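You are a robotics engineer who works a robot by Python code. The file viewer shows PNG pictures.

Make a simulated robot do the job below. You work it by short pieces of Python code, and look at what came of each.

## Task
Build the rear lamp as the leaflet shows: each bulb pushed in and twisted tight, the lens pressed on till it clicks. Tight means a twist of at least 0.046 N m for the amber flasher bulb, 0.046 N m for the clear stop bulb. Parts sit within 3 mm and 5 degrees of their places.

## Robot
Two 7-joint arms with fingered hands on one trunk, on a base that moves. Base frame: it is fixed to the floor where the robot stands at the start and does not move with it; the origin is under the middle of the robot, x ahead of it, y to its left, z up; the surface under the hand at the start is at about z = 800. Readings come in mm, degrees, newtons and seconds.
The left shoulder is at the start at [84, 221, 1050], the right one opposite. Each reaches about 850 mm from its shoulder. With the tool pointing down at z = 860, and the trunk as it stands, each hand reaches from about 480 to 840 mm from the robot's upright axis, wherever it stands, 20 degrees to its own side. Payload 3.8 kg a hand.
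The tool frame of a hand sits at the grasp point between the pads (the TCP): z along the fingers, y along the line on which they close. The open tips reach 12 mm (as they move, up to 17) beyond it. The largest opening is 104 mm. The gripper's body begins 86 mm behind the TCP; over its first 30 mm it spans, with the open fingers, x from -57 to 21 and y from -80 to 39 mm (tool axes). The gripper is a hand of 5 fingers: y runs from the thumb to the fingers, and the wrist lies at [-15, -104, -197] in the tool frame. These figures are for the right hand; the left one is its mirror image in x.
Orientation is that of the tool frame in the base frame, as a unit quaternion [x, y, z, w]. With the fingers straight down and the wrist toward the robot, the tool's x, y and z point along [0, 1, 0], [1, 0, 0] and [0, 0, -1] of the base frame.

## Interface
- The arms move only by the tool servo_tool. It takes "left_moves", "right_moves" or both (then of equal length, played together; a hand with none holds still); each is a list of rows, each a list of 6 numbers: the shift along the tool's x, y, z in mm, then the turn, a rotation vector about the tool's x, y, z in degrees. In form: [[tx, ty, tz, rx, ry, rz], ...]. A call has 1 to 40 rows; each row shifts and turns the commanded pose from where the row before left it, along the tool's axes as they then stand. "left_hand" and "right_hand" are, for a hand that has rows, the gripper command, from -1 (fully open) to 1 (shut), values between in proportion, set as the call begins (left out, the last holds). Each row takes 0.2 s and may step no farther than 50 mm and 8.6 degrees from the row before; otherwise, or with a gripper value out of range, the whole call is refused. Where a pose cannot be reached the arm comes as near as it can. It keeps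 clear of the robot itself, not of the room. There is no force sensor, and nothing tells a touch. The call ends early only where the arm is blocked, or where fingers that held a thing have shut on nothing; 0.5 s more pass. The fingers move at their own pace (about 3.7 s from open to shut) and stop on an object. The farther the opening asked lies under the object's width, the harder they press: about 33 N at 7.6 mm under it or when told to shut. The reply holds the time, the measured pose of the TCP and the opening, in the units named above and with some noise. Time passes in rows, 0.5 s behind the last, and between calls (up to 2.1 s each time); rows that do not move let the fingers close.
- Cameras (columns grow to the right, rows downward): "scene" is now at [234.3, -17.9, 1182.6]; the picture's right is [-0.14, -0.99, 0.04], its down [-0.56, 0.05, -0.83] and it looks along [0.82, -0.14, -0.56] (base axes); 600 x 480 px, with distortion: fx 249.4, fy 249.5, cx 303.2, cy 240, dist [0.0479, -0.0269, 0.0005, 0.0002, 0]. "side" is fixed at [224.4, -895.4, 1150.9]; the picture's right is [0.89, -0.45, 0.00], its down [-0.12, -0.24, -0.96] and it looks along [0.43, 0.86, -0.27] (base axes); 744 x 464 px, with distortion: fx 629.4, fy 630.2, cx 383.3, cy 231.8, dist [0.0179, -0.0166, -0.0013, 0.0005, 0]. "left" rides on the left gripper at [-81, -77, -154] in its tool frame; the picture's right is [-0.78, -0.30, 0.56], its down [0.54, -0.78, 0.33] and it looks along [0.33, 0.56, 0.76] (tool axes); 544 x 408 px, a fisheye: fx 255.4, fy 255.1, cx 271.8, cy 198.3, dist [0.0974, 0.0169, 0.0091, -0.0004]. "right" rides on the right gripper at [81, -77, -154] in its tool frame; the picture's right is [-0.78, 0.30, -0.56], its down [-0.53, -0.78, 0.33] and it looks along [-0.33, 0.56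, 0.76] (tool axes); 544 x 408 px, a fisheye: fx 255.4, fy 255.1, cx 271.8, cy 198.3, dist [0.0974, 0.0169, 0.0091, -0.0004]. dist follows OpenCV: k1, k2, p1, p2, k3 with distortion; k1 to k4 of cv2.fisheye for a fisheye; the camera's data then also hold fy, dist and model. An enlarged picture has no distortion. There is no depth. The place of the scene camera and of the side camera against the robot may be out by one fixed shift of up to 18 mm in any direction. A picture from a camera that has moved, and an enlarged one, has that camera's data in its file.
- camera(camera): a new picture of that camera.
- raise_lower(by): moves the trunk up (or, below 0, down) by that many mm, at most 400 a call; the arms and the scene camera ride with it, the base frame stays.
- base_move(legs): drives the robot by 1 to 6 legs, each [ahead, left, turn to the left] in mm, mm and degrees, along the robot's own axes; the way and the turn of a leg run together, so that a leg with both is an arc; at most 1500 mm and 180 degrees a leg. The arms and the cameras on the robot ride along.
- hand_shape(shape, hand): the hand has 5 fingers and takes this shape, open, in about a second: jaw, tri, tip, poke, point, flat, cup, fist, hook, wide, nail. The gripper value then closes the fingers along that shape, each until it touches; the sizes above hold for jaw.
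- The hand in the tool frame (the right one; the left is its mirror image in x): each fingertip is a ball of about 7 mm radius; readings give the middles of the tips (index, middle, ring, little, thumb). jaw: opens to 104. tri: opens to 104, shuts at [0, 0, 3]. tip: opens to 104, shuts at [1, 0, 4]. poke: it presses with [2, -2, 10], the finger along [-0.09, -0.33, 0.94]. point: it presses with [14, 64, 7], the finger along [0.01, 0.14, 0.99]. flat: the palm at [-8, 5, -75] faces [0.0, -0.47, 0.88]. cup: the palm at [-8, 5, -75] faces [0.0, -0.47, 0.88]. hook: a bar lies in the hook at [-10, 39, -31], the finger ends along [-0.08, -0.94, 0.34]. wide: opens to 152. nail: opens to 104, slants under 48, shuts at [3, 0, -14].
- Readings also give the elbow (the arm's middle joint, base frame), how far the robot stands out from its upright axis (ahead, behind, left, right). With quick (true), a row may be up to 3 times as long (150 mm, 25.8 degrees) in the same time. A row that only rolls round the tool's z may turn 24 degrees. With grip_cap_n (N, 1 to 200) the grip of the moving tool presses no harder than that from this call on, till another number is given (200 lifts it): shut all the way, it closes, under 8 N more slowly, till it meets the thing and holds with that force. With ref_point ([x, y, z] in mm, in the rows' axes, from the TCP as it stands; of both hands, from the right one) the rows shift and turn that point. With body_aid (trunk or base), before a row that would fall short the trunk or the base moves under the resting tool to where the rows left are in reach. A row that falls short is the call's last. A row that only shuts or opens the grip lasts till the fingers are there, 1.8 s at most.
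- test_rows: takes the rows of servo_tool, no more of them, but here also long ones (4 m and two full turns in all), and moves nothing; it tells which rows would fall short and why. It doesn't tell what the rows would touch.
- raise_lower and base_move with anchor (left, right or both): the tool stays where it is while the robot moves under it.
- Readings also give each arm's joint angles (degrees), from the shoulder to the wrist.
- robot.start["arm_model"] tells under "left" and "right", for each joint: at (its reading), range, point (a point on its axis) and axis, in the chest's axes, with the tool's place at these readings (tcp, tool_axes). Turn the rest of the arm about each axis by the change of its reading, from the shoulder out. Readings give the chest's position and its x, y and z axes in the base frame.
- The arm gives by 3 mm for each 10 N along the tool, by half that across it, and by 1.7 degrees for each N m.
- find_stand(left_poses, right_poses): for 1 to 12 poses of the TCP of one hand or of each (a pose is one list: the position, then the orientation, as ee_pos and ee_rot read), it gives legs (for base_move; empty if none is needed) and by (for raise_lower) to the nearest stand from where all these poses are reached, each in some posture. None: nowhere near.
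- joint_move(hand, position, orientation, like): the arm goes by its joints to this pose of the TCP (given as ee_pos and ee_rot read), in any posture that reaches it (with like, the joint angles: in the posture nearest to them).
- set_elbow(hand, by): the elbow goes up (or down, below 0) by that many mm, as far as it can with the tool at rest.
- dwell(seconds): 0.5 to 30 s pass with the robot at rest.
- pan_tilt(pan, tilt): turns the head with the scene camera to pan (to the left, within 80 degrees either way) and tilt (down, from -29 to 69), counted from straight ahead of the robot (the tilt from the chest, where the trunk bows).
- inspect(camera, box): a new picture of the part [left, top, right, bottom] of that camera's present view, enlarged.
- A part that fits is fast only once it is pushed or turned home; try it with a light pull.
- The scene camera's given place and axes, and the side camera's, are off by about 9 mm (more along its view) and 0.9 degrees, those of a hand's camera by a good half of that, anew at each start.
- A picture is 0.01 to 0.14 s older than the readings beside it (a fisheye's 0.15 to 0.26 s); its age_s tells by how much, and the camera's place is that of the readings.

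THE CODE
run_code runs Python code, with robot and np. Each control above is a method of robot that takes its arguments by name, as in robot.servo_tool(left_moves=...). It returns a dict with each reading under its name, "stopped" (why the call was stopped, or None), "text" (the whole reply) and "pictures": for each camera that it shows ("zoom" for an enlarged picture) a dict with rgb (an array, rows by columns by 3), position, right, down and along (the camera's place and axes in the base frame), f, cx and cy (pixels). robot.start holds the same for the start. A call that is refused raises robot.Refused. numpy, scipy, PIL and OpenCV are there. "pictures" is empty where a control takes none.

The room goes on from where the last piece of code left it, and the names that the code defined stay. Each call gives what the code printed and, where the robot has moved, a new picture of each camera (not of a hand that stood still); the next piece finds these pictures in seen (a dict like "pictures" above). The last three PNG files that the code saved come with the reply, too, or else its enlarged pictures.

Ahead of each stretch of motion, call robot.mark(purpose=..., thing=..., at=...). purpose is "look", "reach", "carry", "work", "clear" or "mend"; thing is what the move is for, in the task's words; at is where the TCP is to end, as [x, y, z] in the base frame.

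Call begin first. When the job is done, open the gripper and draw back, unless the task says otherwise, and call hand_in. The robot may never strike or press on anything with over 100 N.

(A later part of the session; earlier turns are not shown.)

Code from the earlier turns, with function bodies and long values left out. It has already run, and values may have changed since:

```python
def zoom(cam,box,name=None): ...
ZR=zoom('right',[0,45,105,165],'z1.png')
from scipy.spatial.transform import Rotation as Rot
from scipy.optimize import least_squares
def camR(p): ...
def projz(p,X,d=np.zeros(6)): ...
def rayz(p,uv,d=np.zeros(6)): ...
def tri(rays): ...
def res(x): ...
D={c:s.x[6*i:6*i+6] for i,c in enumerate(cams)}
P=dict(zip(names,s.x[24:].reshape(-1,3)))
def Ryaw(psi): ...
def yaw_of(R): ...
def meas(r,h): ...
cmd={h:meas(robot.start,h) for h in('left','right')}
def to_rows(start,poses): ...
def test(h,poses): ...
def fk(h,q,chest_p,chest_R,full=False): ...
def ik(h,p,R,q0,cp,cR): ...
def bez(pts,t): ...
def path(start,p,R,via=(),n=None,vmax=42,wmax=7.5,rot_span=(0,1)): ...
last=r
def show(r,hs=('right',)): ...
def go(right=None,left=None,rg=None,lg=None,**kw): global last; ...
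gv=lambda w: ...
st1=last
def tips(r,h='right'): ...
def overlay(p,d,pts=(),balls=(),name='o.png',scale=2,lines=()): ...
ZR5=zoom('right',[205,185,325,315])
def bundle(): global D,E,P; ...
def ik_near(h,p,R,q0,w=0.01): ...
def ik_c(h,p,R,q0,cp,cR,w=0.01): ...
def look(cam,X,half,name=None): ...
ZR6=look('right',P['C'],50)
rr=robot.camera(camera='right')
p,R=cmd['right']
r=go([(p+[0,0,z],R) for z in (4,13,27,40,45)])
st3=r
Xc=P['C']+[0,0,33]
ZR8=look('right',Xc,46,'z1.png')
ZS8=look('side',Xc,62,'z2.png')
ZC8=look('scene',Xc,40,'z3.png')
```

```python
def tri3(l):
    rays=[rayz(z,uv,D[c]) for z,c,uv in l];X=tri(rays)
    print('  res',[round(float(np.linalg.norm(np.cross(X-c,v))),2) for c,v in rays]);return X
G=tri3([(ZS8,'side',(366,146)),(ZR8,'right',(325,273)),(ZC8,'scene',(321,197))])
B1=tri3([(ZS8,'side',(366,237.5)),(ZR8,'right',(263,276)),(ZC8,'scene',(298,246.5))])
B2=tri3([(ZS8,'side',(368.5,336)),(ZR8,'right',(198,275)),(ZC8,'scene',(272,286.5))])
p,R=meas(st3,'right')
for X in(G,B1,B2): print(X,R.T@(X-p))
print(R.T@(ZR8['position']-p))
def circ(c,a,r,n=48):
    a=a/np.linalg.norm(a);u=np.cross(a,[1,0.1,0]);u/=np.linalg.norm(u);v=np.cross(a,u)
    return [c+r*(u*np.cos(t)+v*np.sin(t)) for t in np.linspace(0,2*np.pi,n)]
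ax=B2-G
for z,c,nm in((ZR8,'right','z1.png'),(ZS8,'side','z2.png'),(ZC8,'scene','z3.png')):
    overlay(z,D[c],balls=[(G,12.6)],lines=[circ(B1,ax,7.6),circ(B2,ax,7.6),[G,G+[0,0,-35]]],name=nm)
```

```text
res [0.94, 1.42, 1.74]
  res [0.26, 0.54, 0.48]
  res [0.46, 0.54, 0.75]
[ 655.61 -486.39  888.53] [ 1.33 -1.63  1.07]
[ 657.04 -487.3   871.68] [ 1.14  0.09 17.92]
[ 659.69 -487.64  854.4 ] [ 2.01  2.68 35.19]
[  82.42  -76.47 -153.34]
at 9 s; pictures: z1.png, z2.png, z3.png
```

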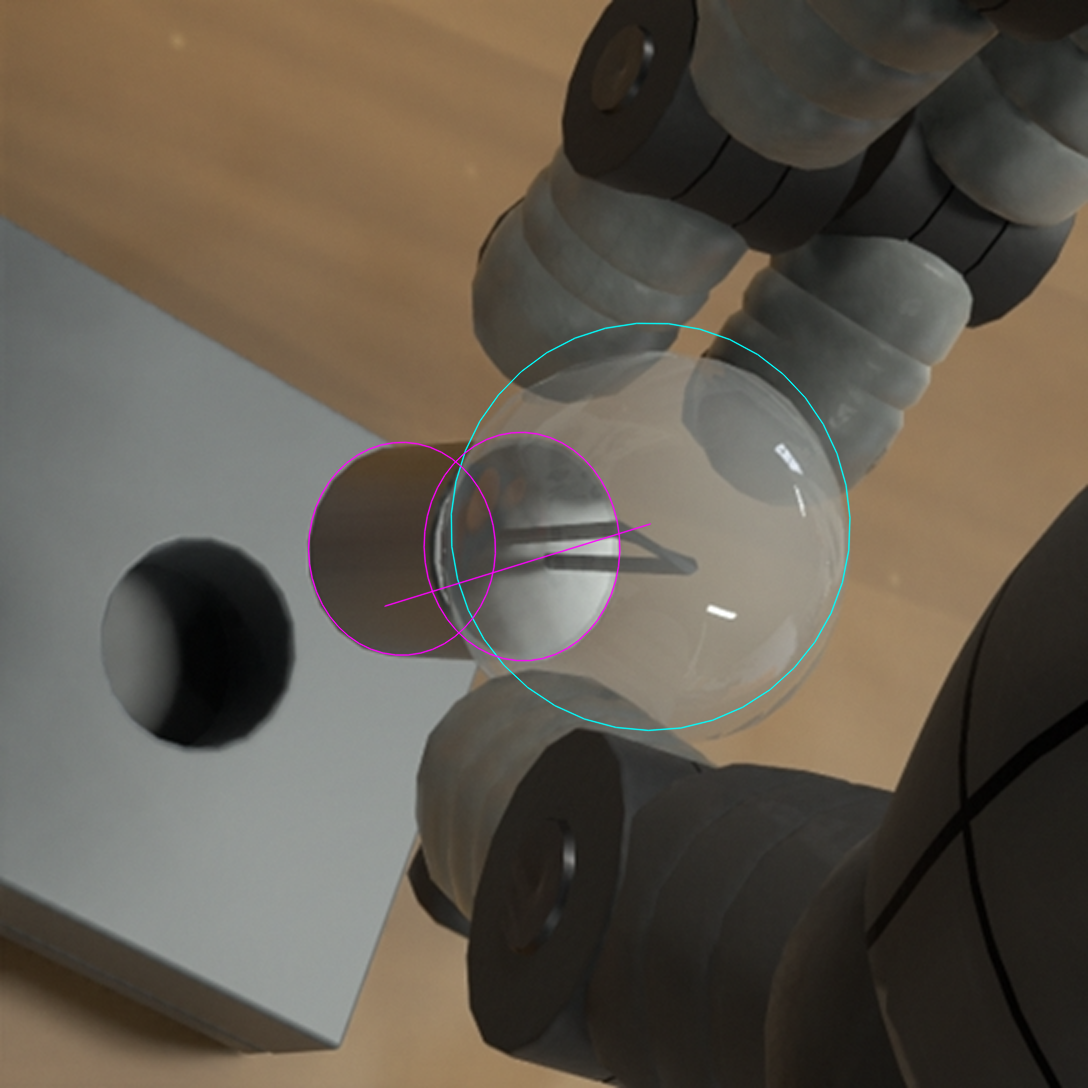

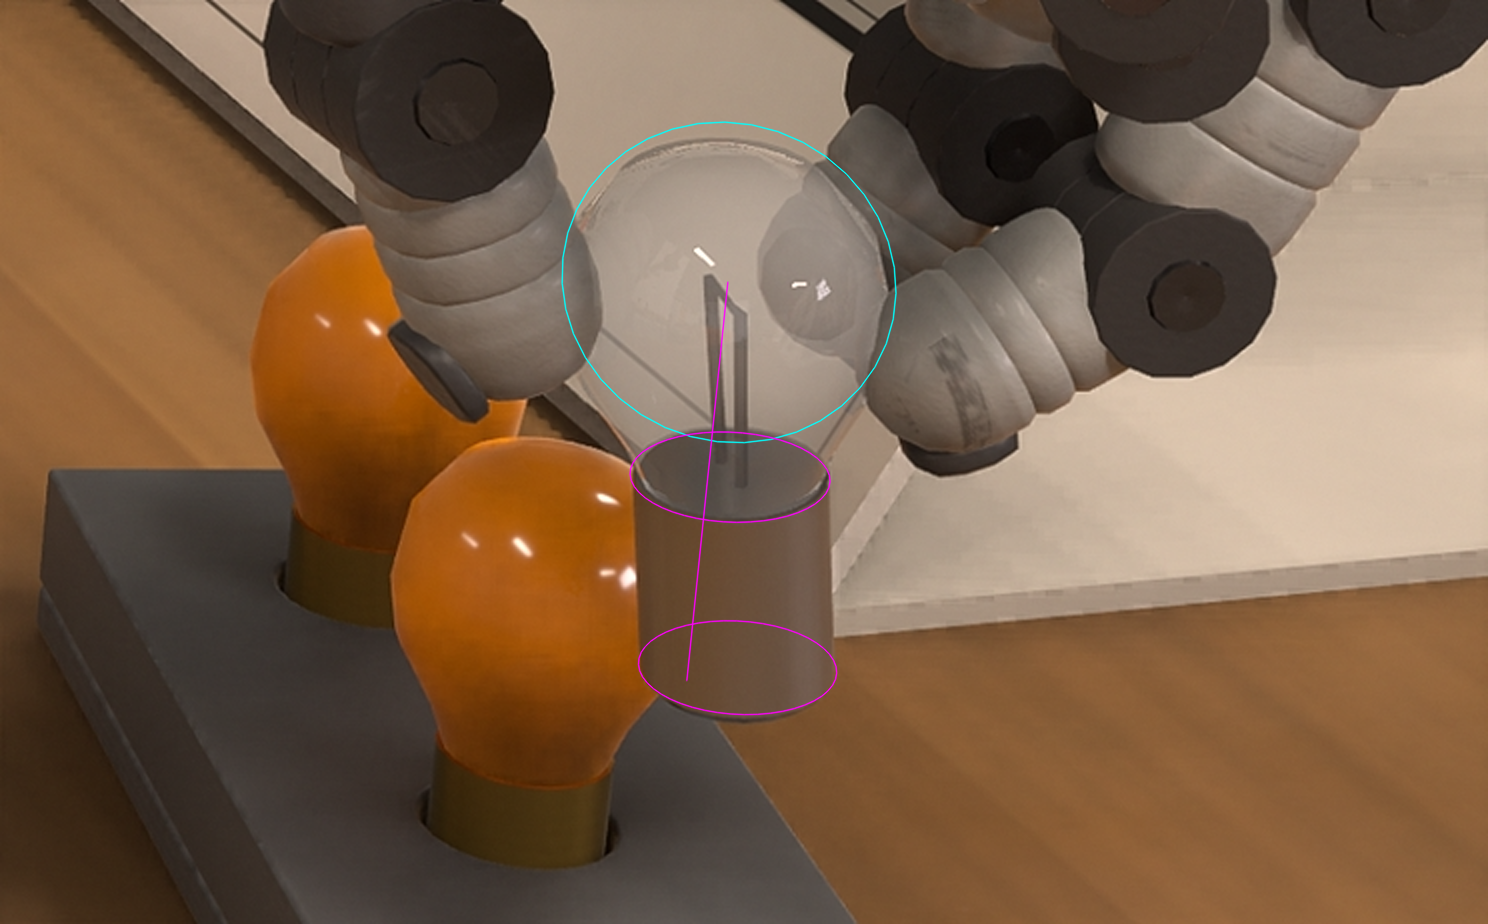

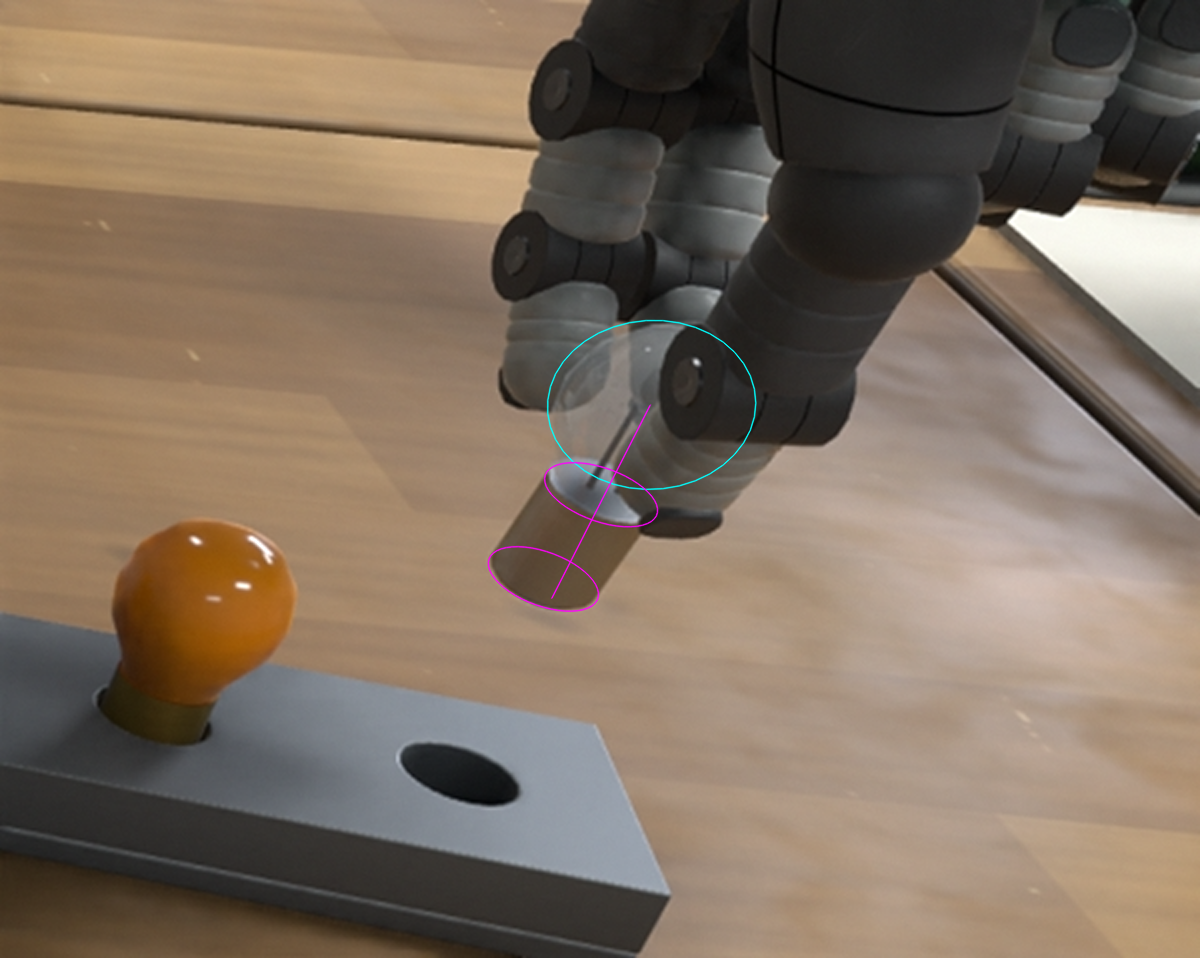

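```python
def set_bulb(b,a):
    global b_tool,Rb
    b_tool=np.array(b,float);a=np.array(a,float);a/=np.linalg.norm(a)
    w=np.cross([0,0,1],a);Rb=Rot.from_rotvec(w/max(1e-9,np.linalg.norm(w))*np.arccos(a[2])).as_matrix()
def bpose(B,psi):
    R=Ryaw(psi)@Rb.T;return np.array(B,float)-R@b_tool,R
set_bulb([1.5,2.2,35.2],[0.05,0.14,1])
Rz=Rot.from_euler('z',18,degrees=True).as_matrix()
pt,Rt=bpose(P['S2']+[0,0,28],105)
pp=path(cmd['right'],Rz.T@pt,Rz.T@Rt,via=[(590,-450,930),(540,-300,915)],wmax=8.3)
print(len(pp));t=test('right',pp);print(t)
if t.startswith('every'):
    robot.mark(purpose='carry',thing='clear stop bulb',at=[float(v) for v in pt])
    r=go(pp)
```

```text
21
every row is in reach
right fingertips at the last pose, as now bent (base frame): [[525.0, -201.0, 885.0], [543.0, -200.0, 886.0], [555.0, -209.0, 959.0], [566.0, -210.0, 964.0], [532.0, -232.0, 891.0]]
t 13.8 stopped None chest [44.4, -0.1, 1060.3]
right pos [ 533.1 -211.8  890.2] cmd [ 533.9  -212.44  891.44] yaw 86.7 rot err [-0.35  0.01  0.11] gap 17.3 
 tips [[8.6, 12.5, 3.9], [-8.7, 14.1, 3.8], [-25.3, -3.7, -65.7], [-36.7, -6.2, -71.4], [0.5, -19.0, 3.9]] 
 q [-37.7, 126.0, 49.8, 96.7, 134.9, -61.6, -62.9]
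at 14 s; pictures: scene, right, side
```

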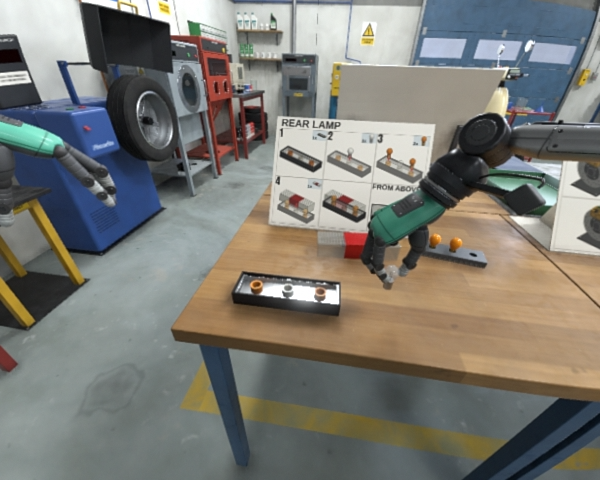

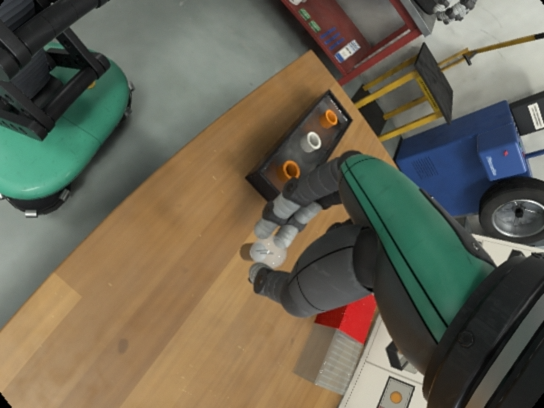

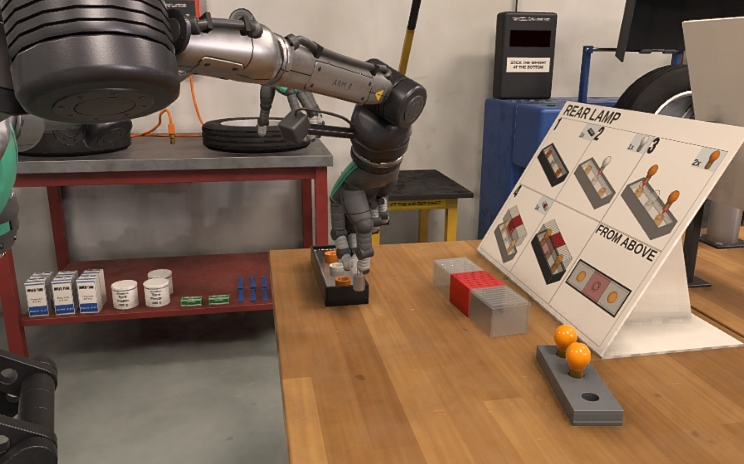

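```python
st4=last
ZR9=look('right',P['S2'],65,'z1.png')
r=robot.base_move(legs=[[0,0,18]],anchor='left');print(r['text']);last=r;st5=r
```

```text
time_s: 16.8
left_ee_pos: [599.5, 290.0, 989.6]
left_ee_rot: [0.966, 0.259, -0.002, 0.001]
left_finger_gap: 103.9
left_shape: jaw
left_fingertips: [[-5.3, 57.7, 3.0], [11.3, 58.5, 4.2], [28.0, 60.0, -0.8], [43.8, 57.0, -19.1], [0.4, -59.4, 2.5]]
left_joint angles: [101.8, 18.0, -49.6, 49.9, 89.3, -92.9, -46.6]
left_elbow: [259.9, 388.2, 1051.9]
right_ee_pos: [573.3, -36.8, 888.8]
right_ee_rot: [-0.129, 0.989, -0.063, 0.032]
right_finger_gap: 17.3
right_shape: tri
right_fingertips: [[8.6, 12.5, 3.9], [-8.7, 14.1, 3.8], [-25.3, -3.7, -65.7], [-36.7, -6.2, -71.4], [0.5, -19.0, 3.9]]
right_joint angles: [-37.8, 125.9, 49.8, 96.6, 134.9, -61.6, -63.0]
right_elbow: [373.6, -347.1, 1151.4]
trunk travel left (down, up): [-140.0, 317.0]
robot x, y, heading: [-3.0, -0.1, 17.9]
stands out: [727.0, 351.0, 367.0, 522.0]
chest position: [43.0, 13.5, 1059.8]
chest axes: [[0.9182, 0.2995, -0.2591], [-0.3101, 0.9507, 0.0], [0.2463, 0.0804, 0.9659]]
head pan, tilt: [-8.3, 19.1]
at 17 s; pictures: scene, right, side, z1.png
```

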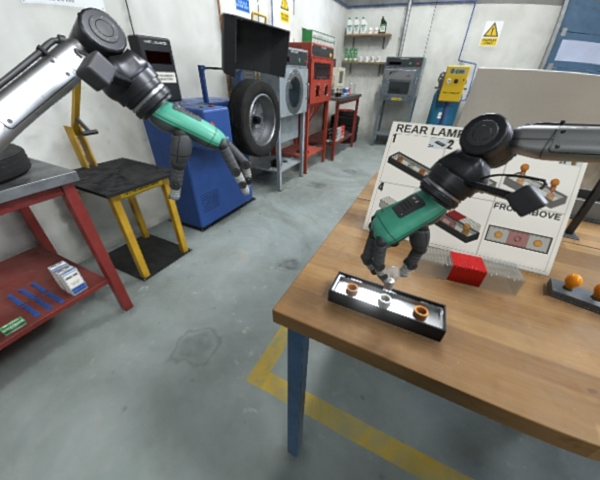

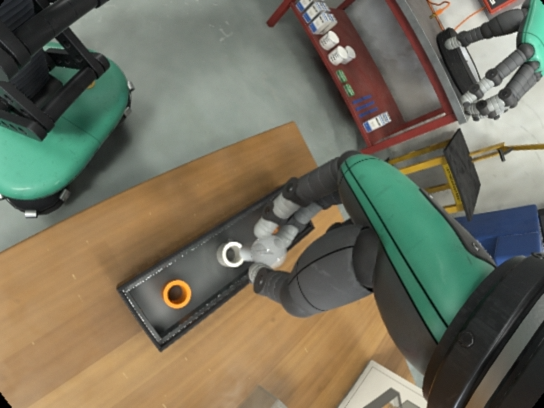

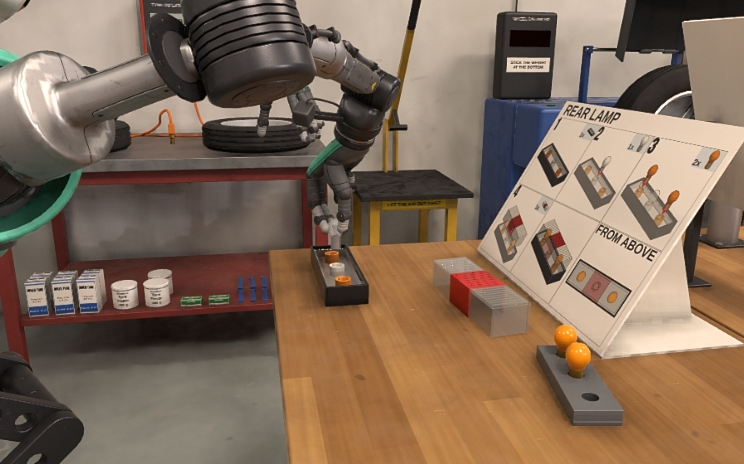

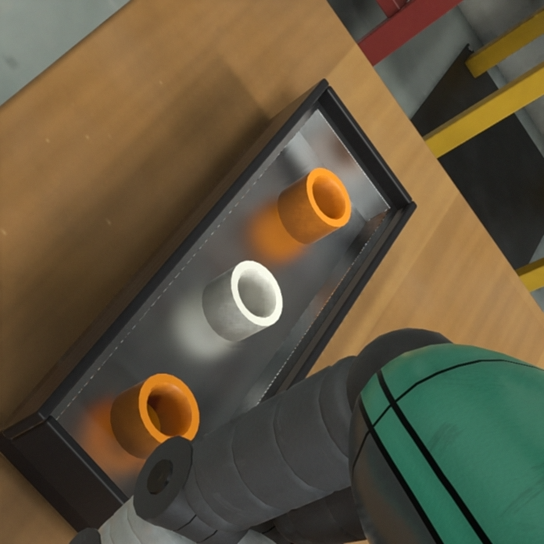

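```python
cmd['right']=meas(st5,'right')
p,R=cmd['right'];Bp=p+R@b_tool;ap=R@Rb[:,2]
print(Bp,ap,yaw_of(R@Rb))
def bulb_lines(B,a): return [circ(B,a,7.5),circ(B-17.5*a,a,7.5)]
def sock_lines(S): return [circ(S,np.array([0,0,1.]),11),circ(S,np.array([0,0,1.]),8)]
Xc=P['S2']+[0,0,22]
ZR10=look('right',Xc,46);ZS10=look('side',Xc,50);ZC10=look('scene',Xc,36);ZL10=look('left',Xc,36)
for z,c,nm in((ZR10,'right','z1.png'),(ZS10,'side','z2.png'),(ZC10,'scene','z3.png')):
    overlay(z,D[c],lines=bulb_lines(Bp,ap)+sock_lines(P['S2']),name=nm)
print(R.T@(ZR10['position']-p))
```

```text
[574.1  -39.18 853.59] [-0.  0. -1.] 104.86078279166176
[  81.25  -76.89 -156.26]
at 17 s; pictures: z1.png, z2.png, z3.png
```

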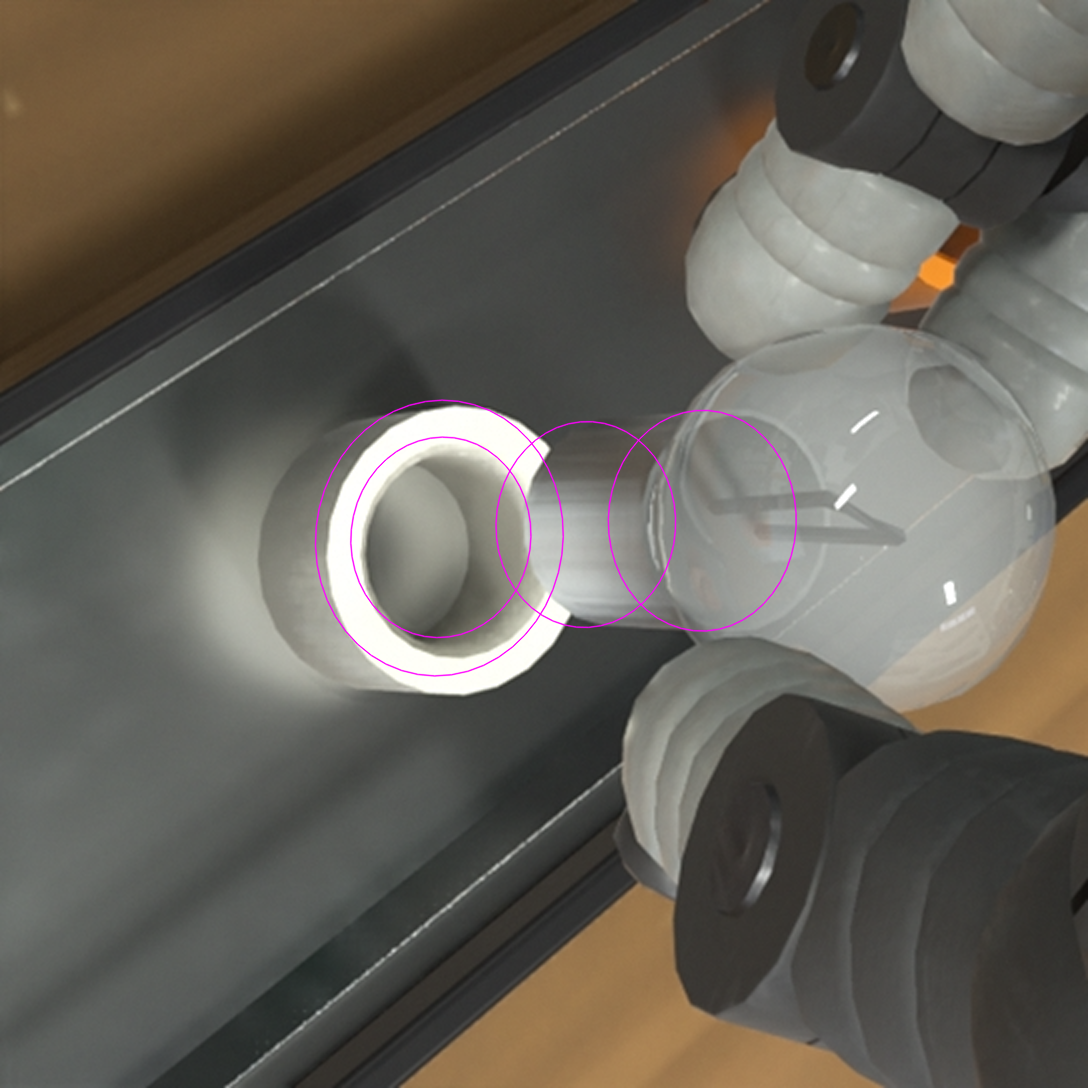

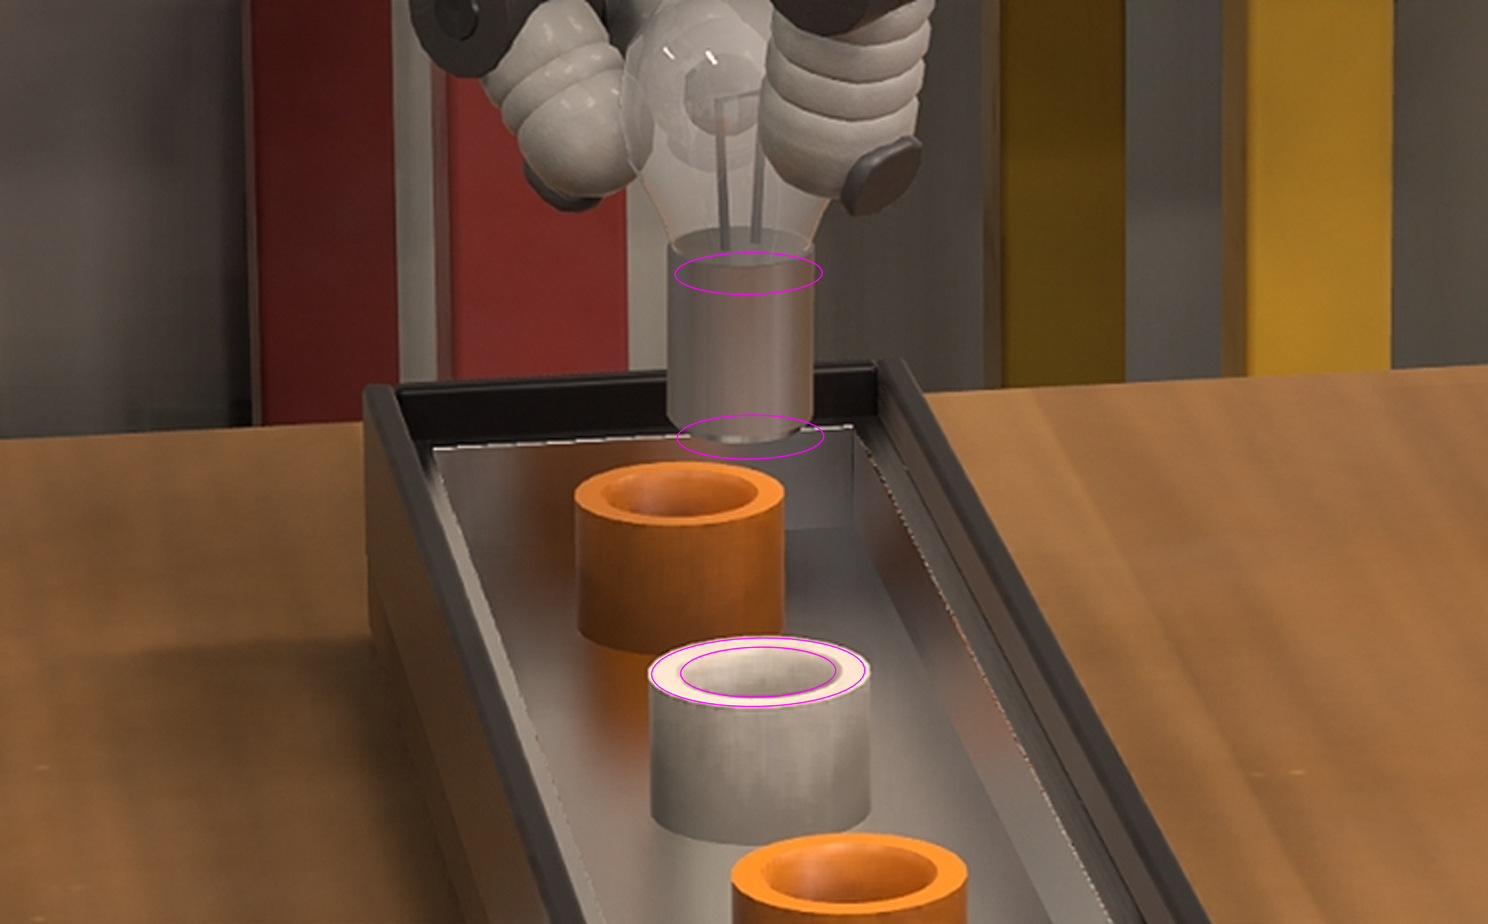

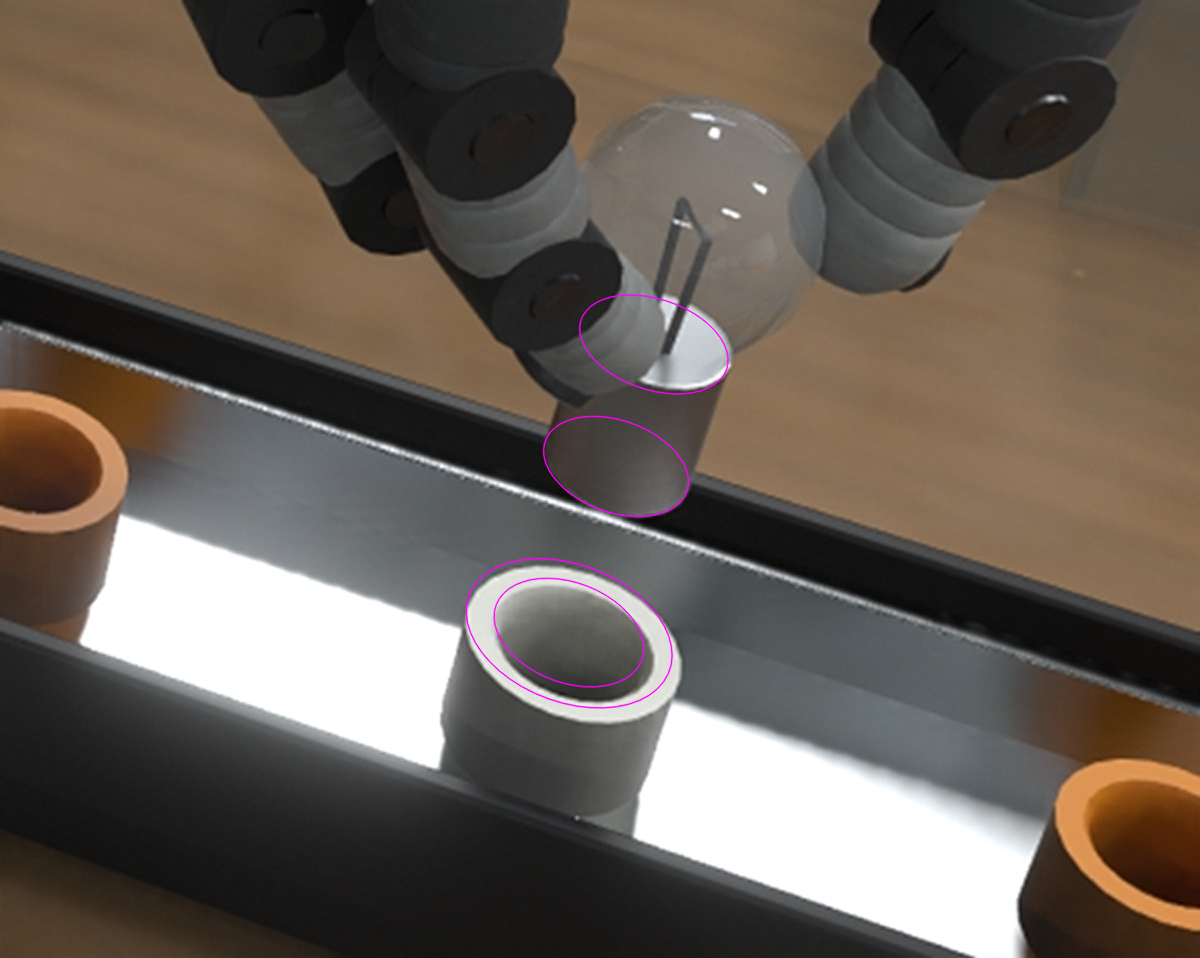

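```python
def rel(S,views,scale=2):
    # views: (zoom, cam, socket uv, bulb uv) in overlay pixels
    def f(X): return np.concatenate([(projz(z,X,D[c])-projz(z,S,D[c]))-(np.array(b)-np.array(s))/scale for z,c,s,b in views])
    s=least_squares(f,S+[0,0,10]);print('  rel',s.x-S,'res',s.fun);return s.x
Bn=rel(P['S2'],[(ZR10,'right',(457,550),(614,522)),(ZS10,'side',(760,672),(741,416)),(ZC10,'scene',(573,644),(618,464))])
Bt=rel(P['S2'],[(ZR10,'right',(457,550),(735,520)),(ZS10,'side',(760,672),(741,246)),(ZC10,'scene',(573,644),(657,341))])
p,R=cmd['right']
d=P['S2']+[0,0,3]-Bn
tgt=p+d
robot.mark(purpose='carry',thing='clear stop bulb',at=[float(v) for v in tgt-[0,0,18]])
r=go(path(cmd['right'],tgt,R,n=4))
Xc=P['S2']+[0,0,12];Bp=P['S2']+[0,0,3];ap=np.array([0,0,-1.])
def sock_lines(S): return [circ(S,np.array([0,0,1.]),11.4),circ(S,np.array([0,0,1.]),8.3)]
def views(Xc,lines,balls=(),cs=('right','side','scene')):
    out={}
    for c,nm in zip(cs,('z1.png','z2.png','z3.png')):
        out[c]=look(c,Xc,dict(right=46,side=50,scene=36,left=36)[c]);overlay(out[c],D[c],lines=lines,balls=balls,name=nm)
    return out
V=views(Xc,bulb_lines(Bp,ap)+sock_lines(P['S2']))
```

```text
rel [-1.06  1.13 27.63] res [ 0.52 -0.13  0.5  -0.51  0.32  1.27]
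  rel [-0.92  0.9  45.55] res [ 0.57 -0.6   0.13  0.84  0.93 -0.21]
t 18.3 stopped None chest [42.9, 13.4, 1059.8]
right pos [573.2 -38.7 865.7] cmd [574.36 -37.93 864.17] yaw 104.6 rot err [ 0.02 -0.11  0.12] gap 17.3 
 tips [[8.6, 12.5, 3.9], [-8.7, 14.1, 3.8], [-25.3, -3.7, -65.7], [-36.7, -6.2, -71.4], [0.7, -18.4, 1.3]] 
 q [-40.3, 125.9, 49.0, 96.9, 134.0, -58.8, -64.2]
at 18 s; pictures: scene, right, side, z1.png, z2.png, z3.png
```

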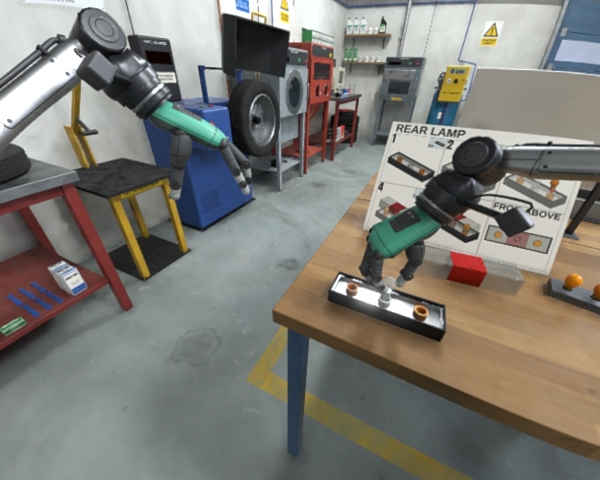

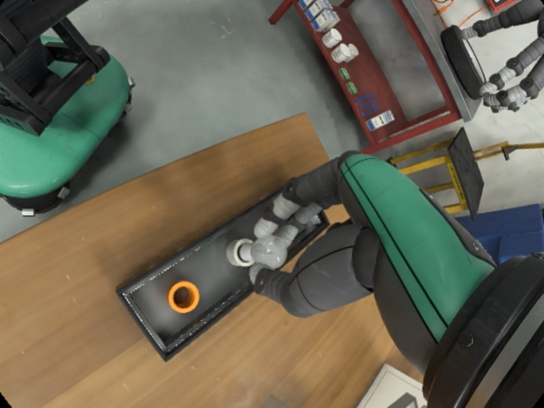

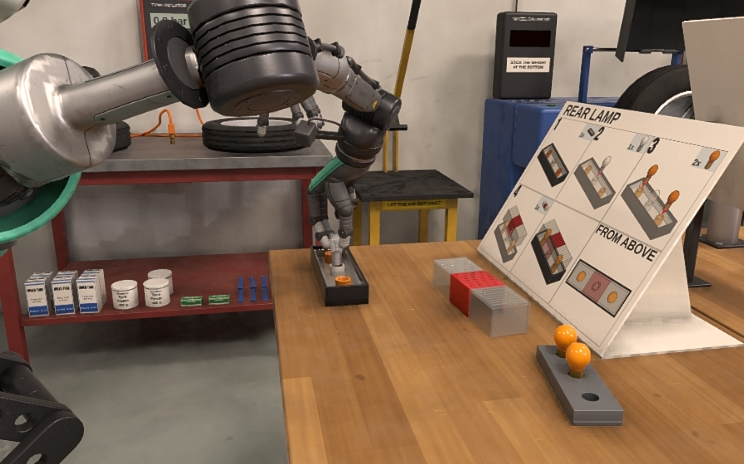

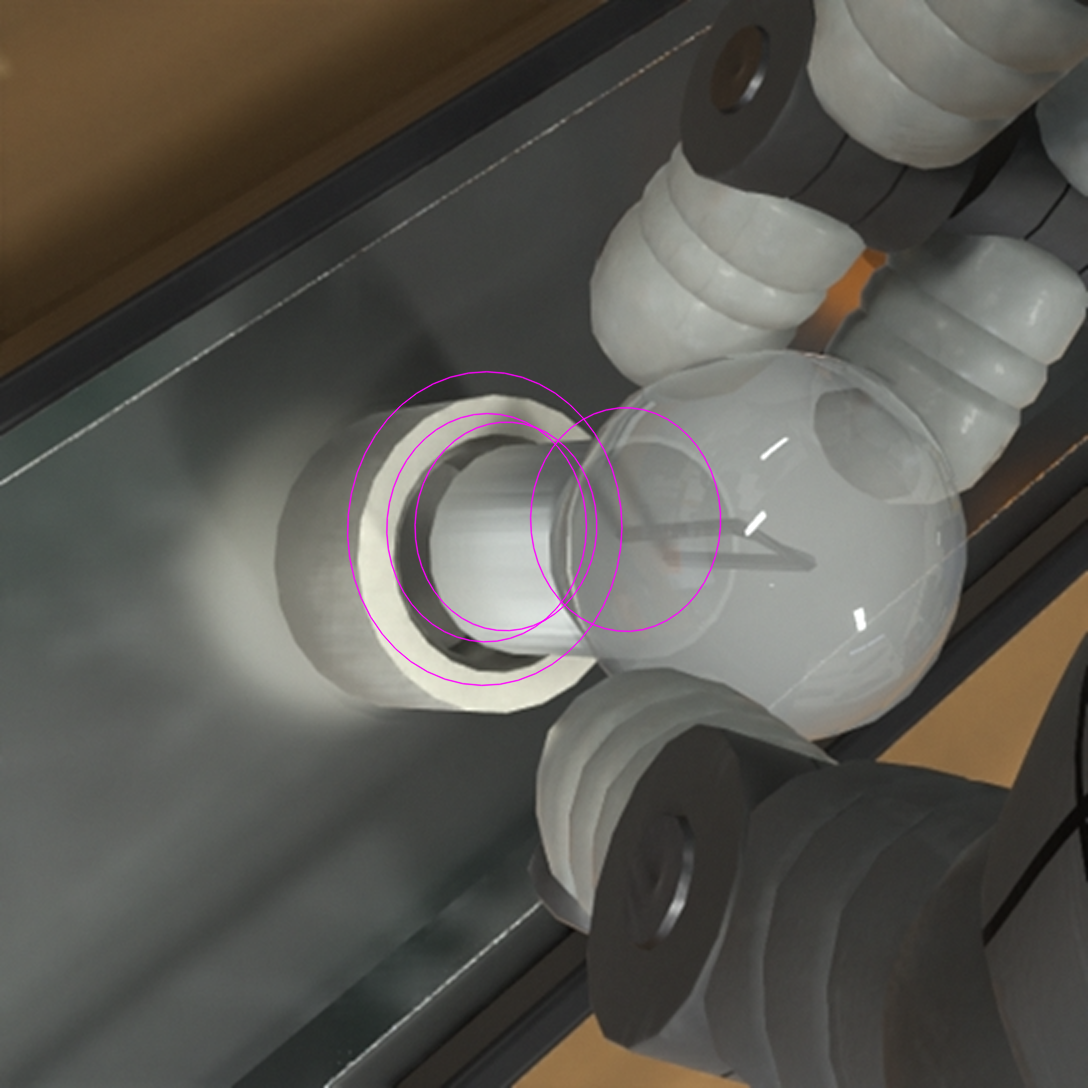

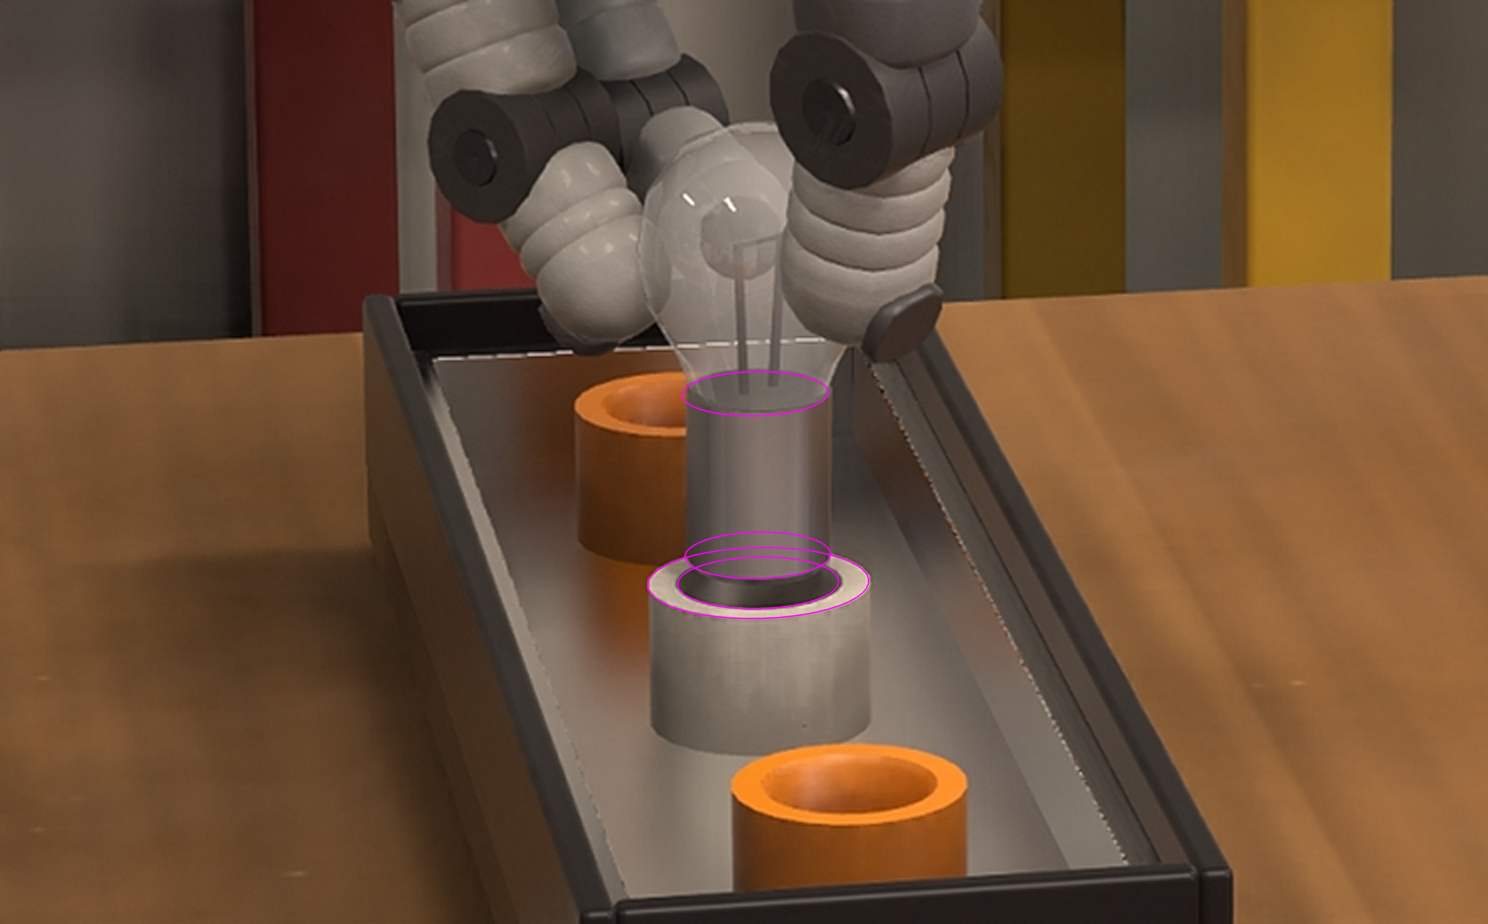

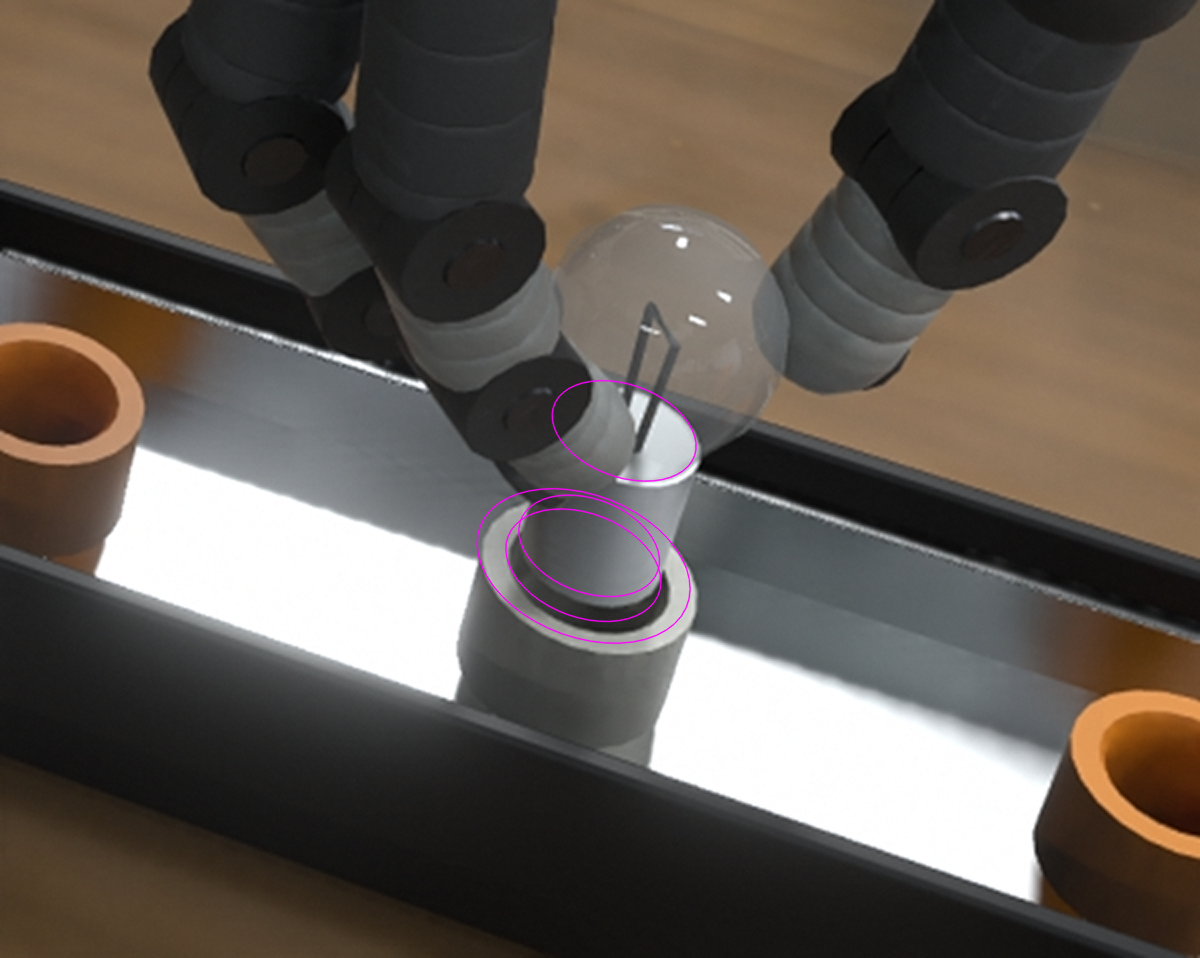

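```python
set_bulb([1.2,2.5,35.2],[0.05,0.14,1])
p,R=cmd['right'];p_mouth=p.copy()
robot.mark(purpose='work',thing='clear stop bulb',at=[float(v) for v in p-[0,0,19]])
r=go([(p-[0,0,z],R) for z in (2,5,9,13,16,17)])
Bp=P['S2']+[0,0,3-17]
V=views(P['S2']+[0,0,8],bulb_lines(Bp,ap)[1:]+sock_lines(P['S2']))
```

```text
t 19.7 stopped None chest [42.9, 13.3, 1059.8]
right pos [573.5 -37.3 848.6] cmd [574.36 -37.93 847.17] yaw 104.7 rot err [ 0.13 -0.1   0.  ] gap 17.8 
 tips [[8.6, 12.5, 3.9], [-8.7, 14.1, 3.8], [-25.3, -3.7, -65.7], [-36.7, -6.2, -71.4], [0.7, -18.4, 1.3]] 
 q [-41.9, 125.9, 48.5, 97.1, 133.4, -57.0, -64.8]
at 20 s; pictures: scene, right, side, z1.png, z2.png, z3.png
```

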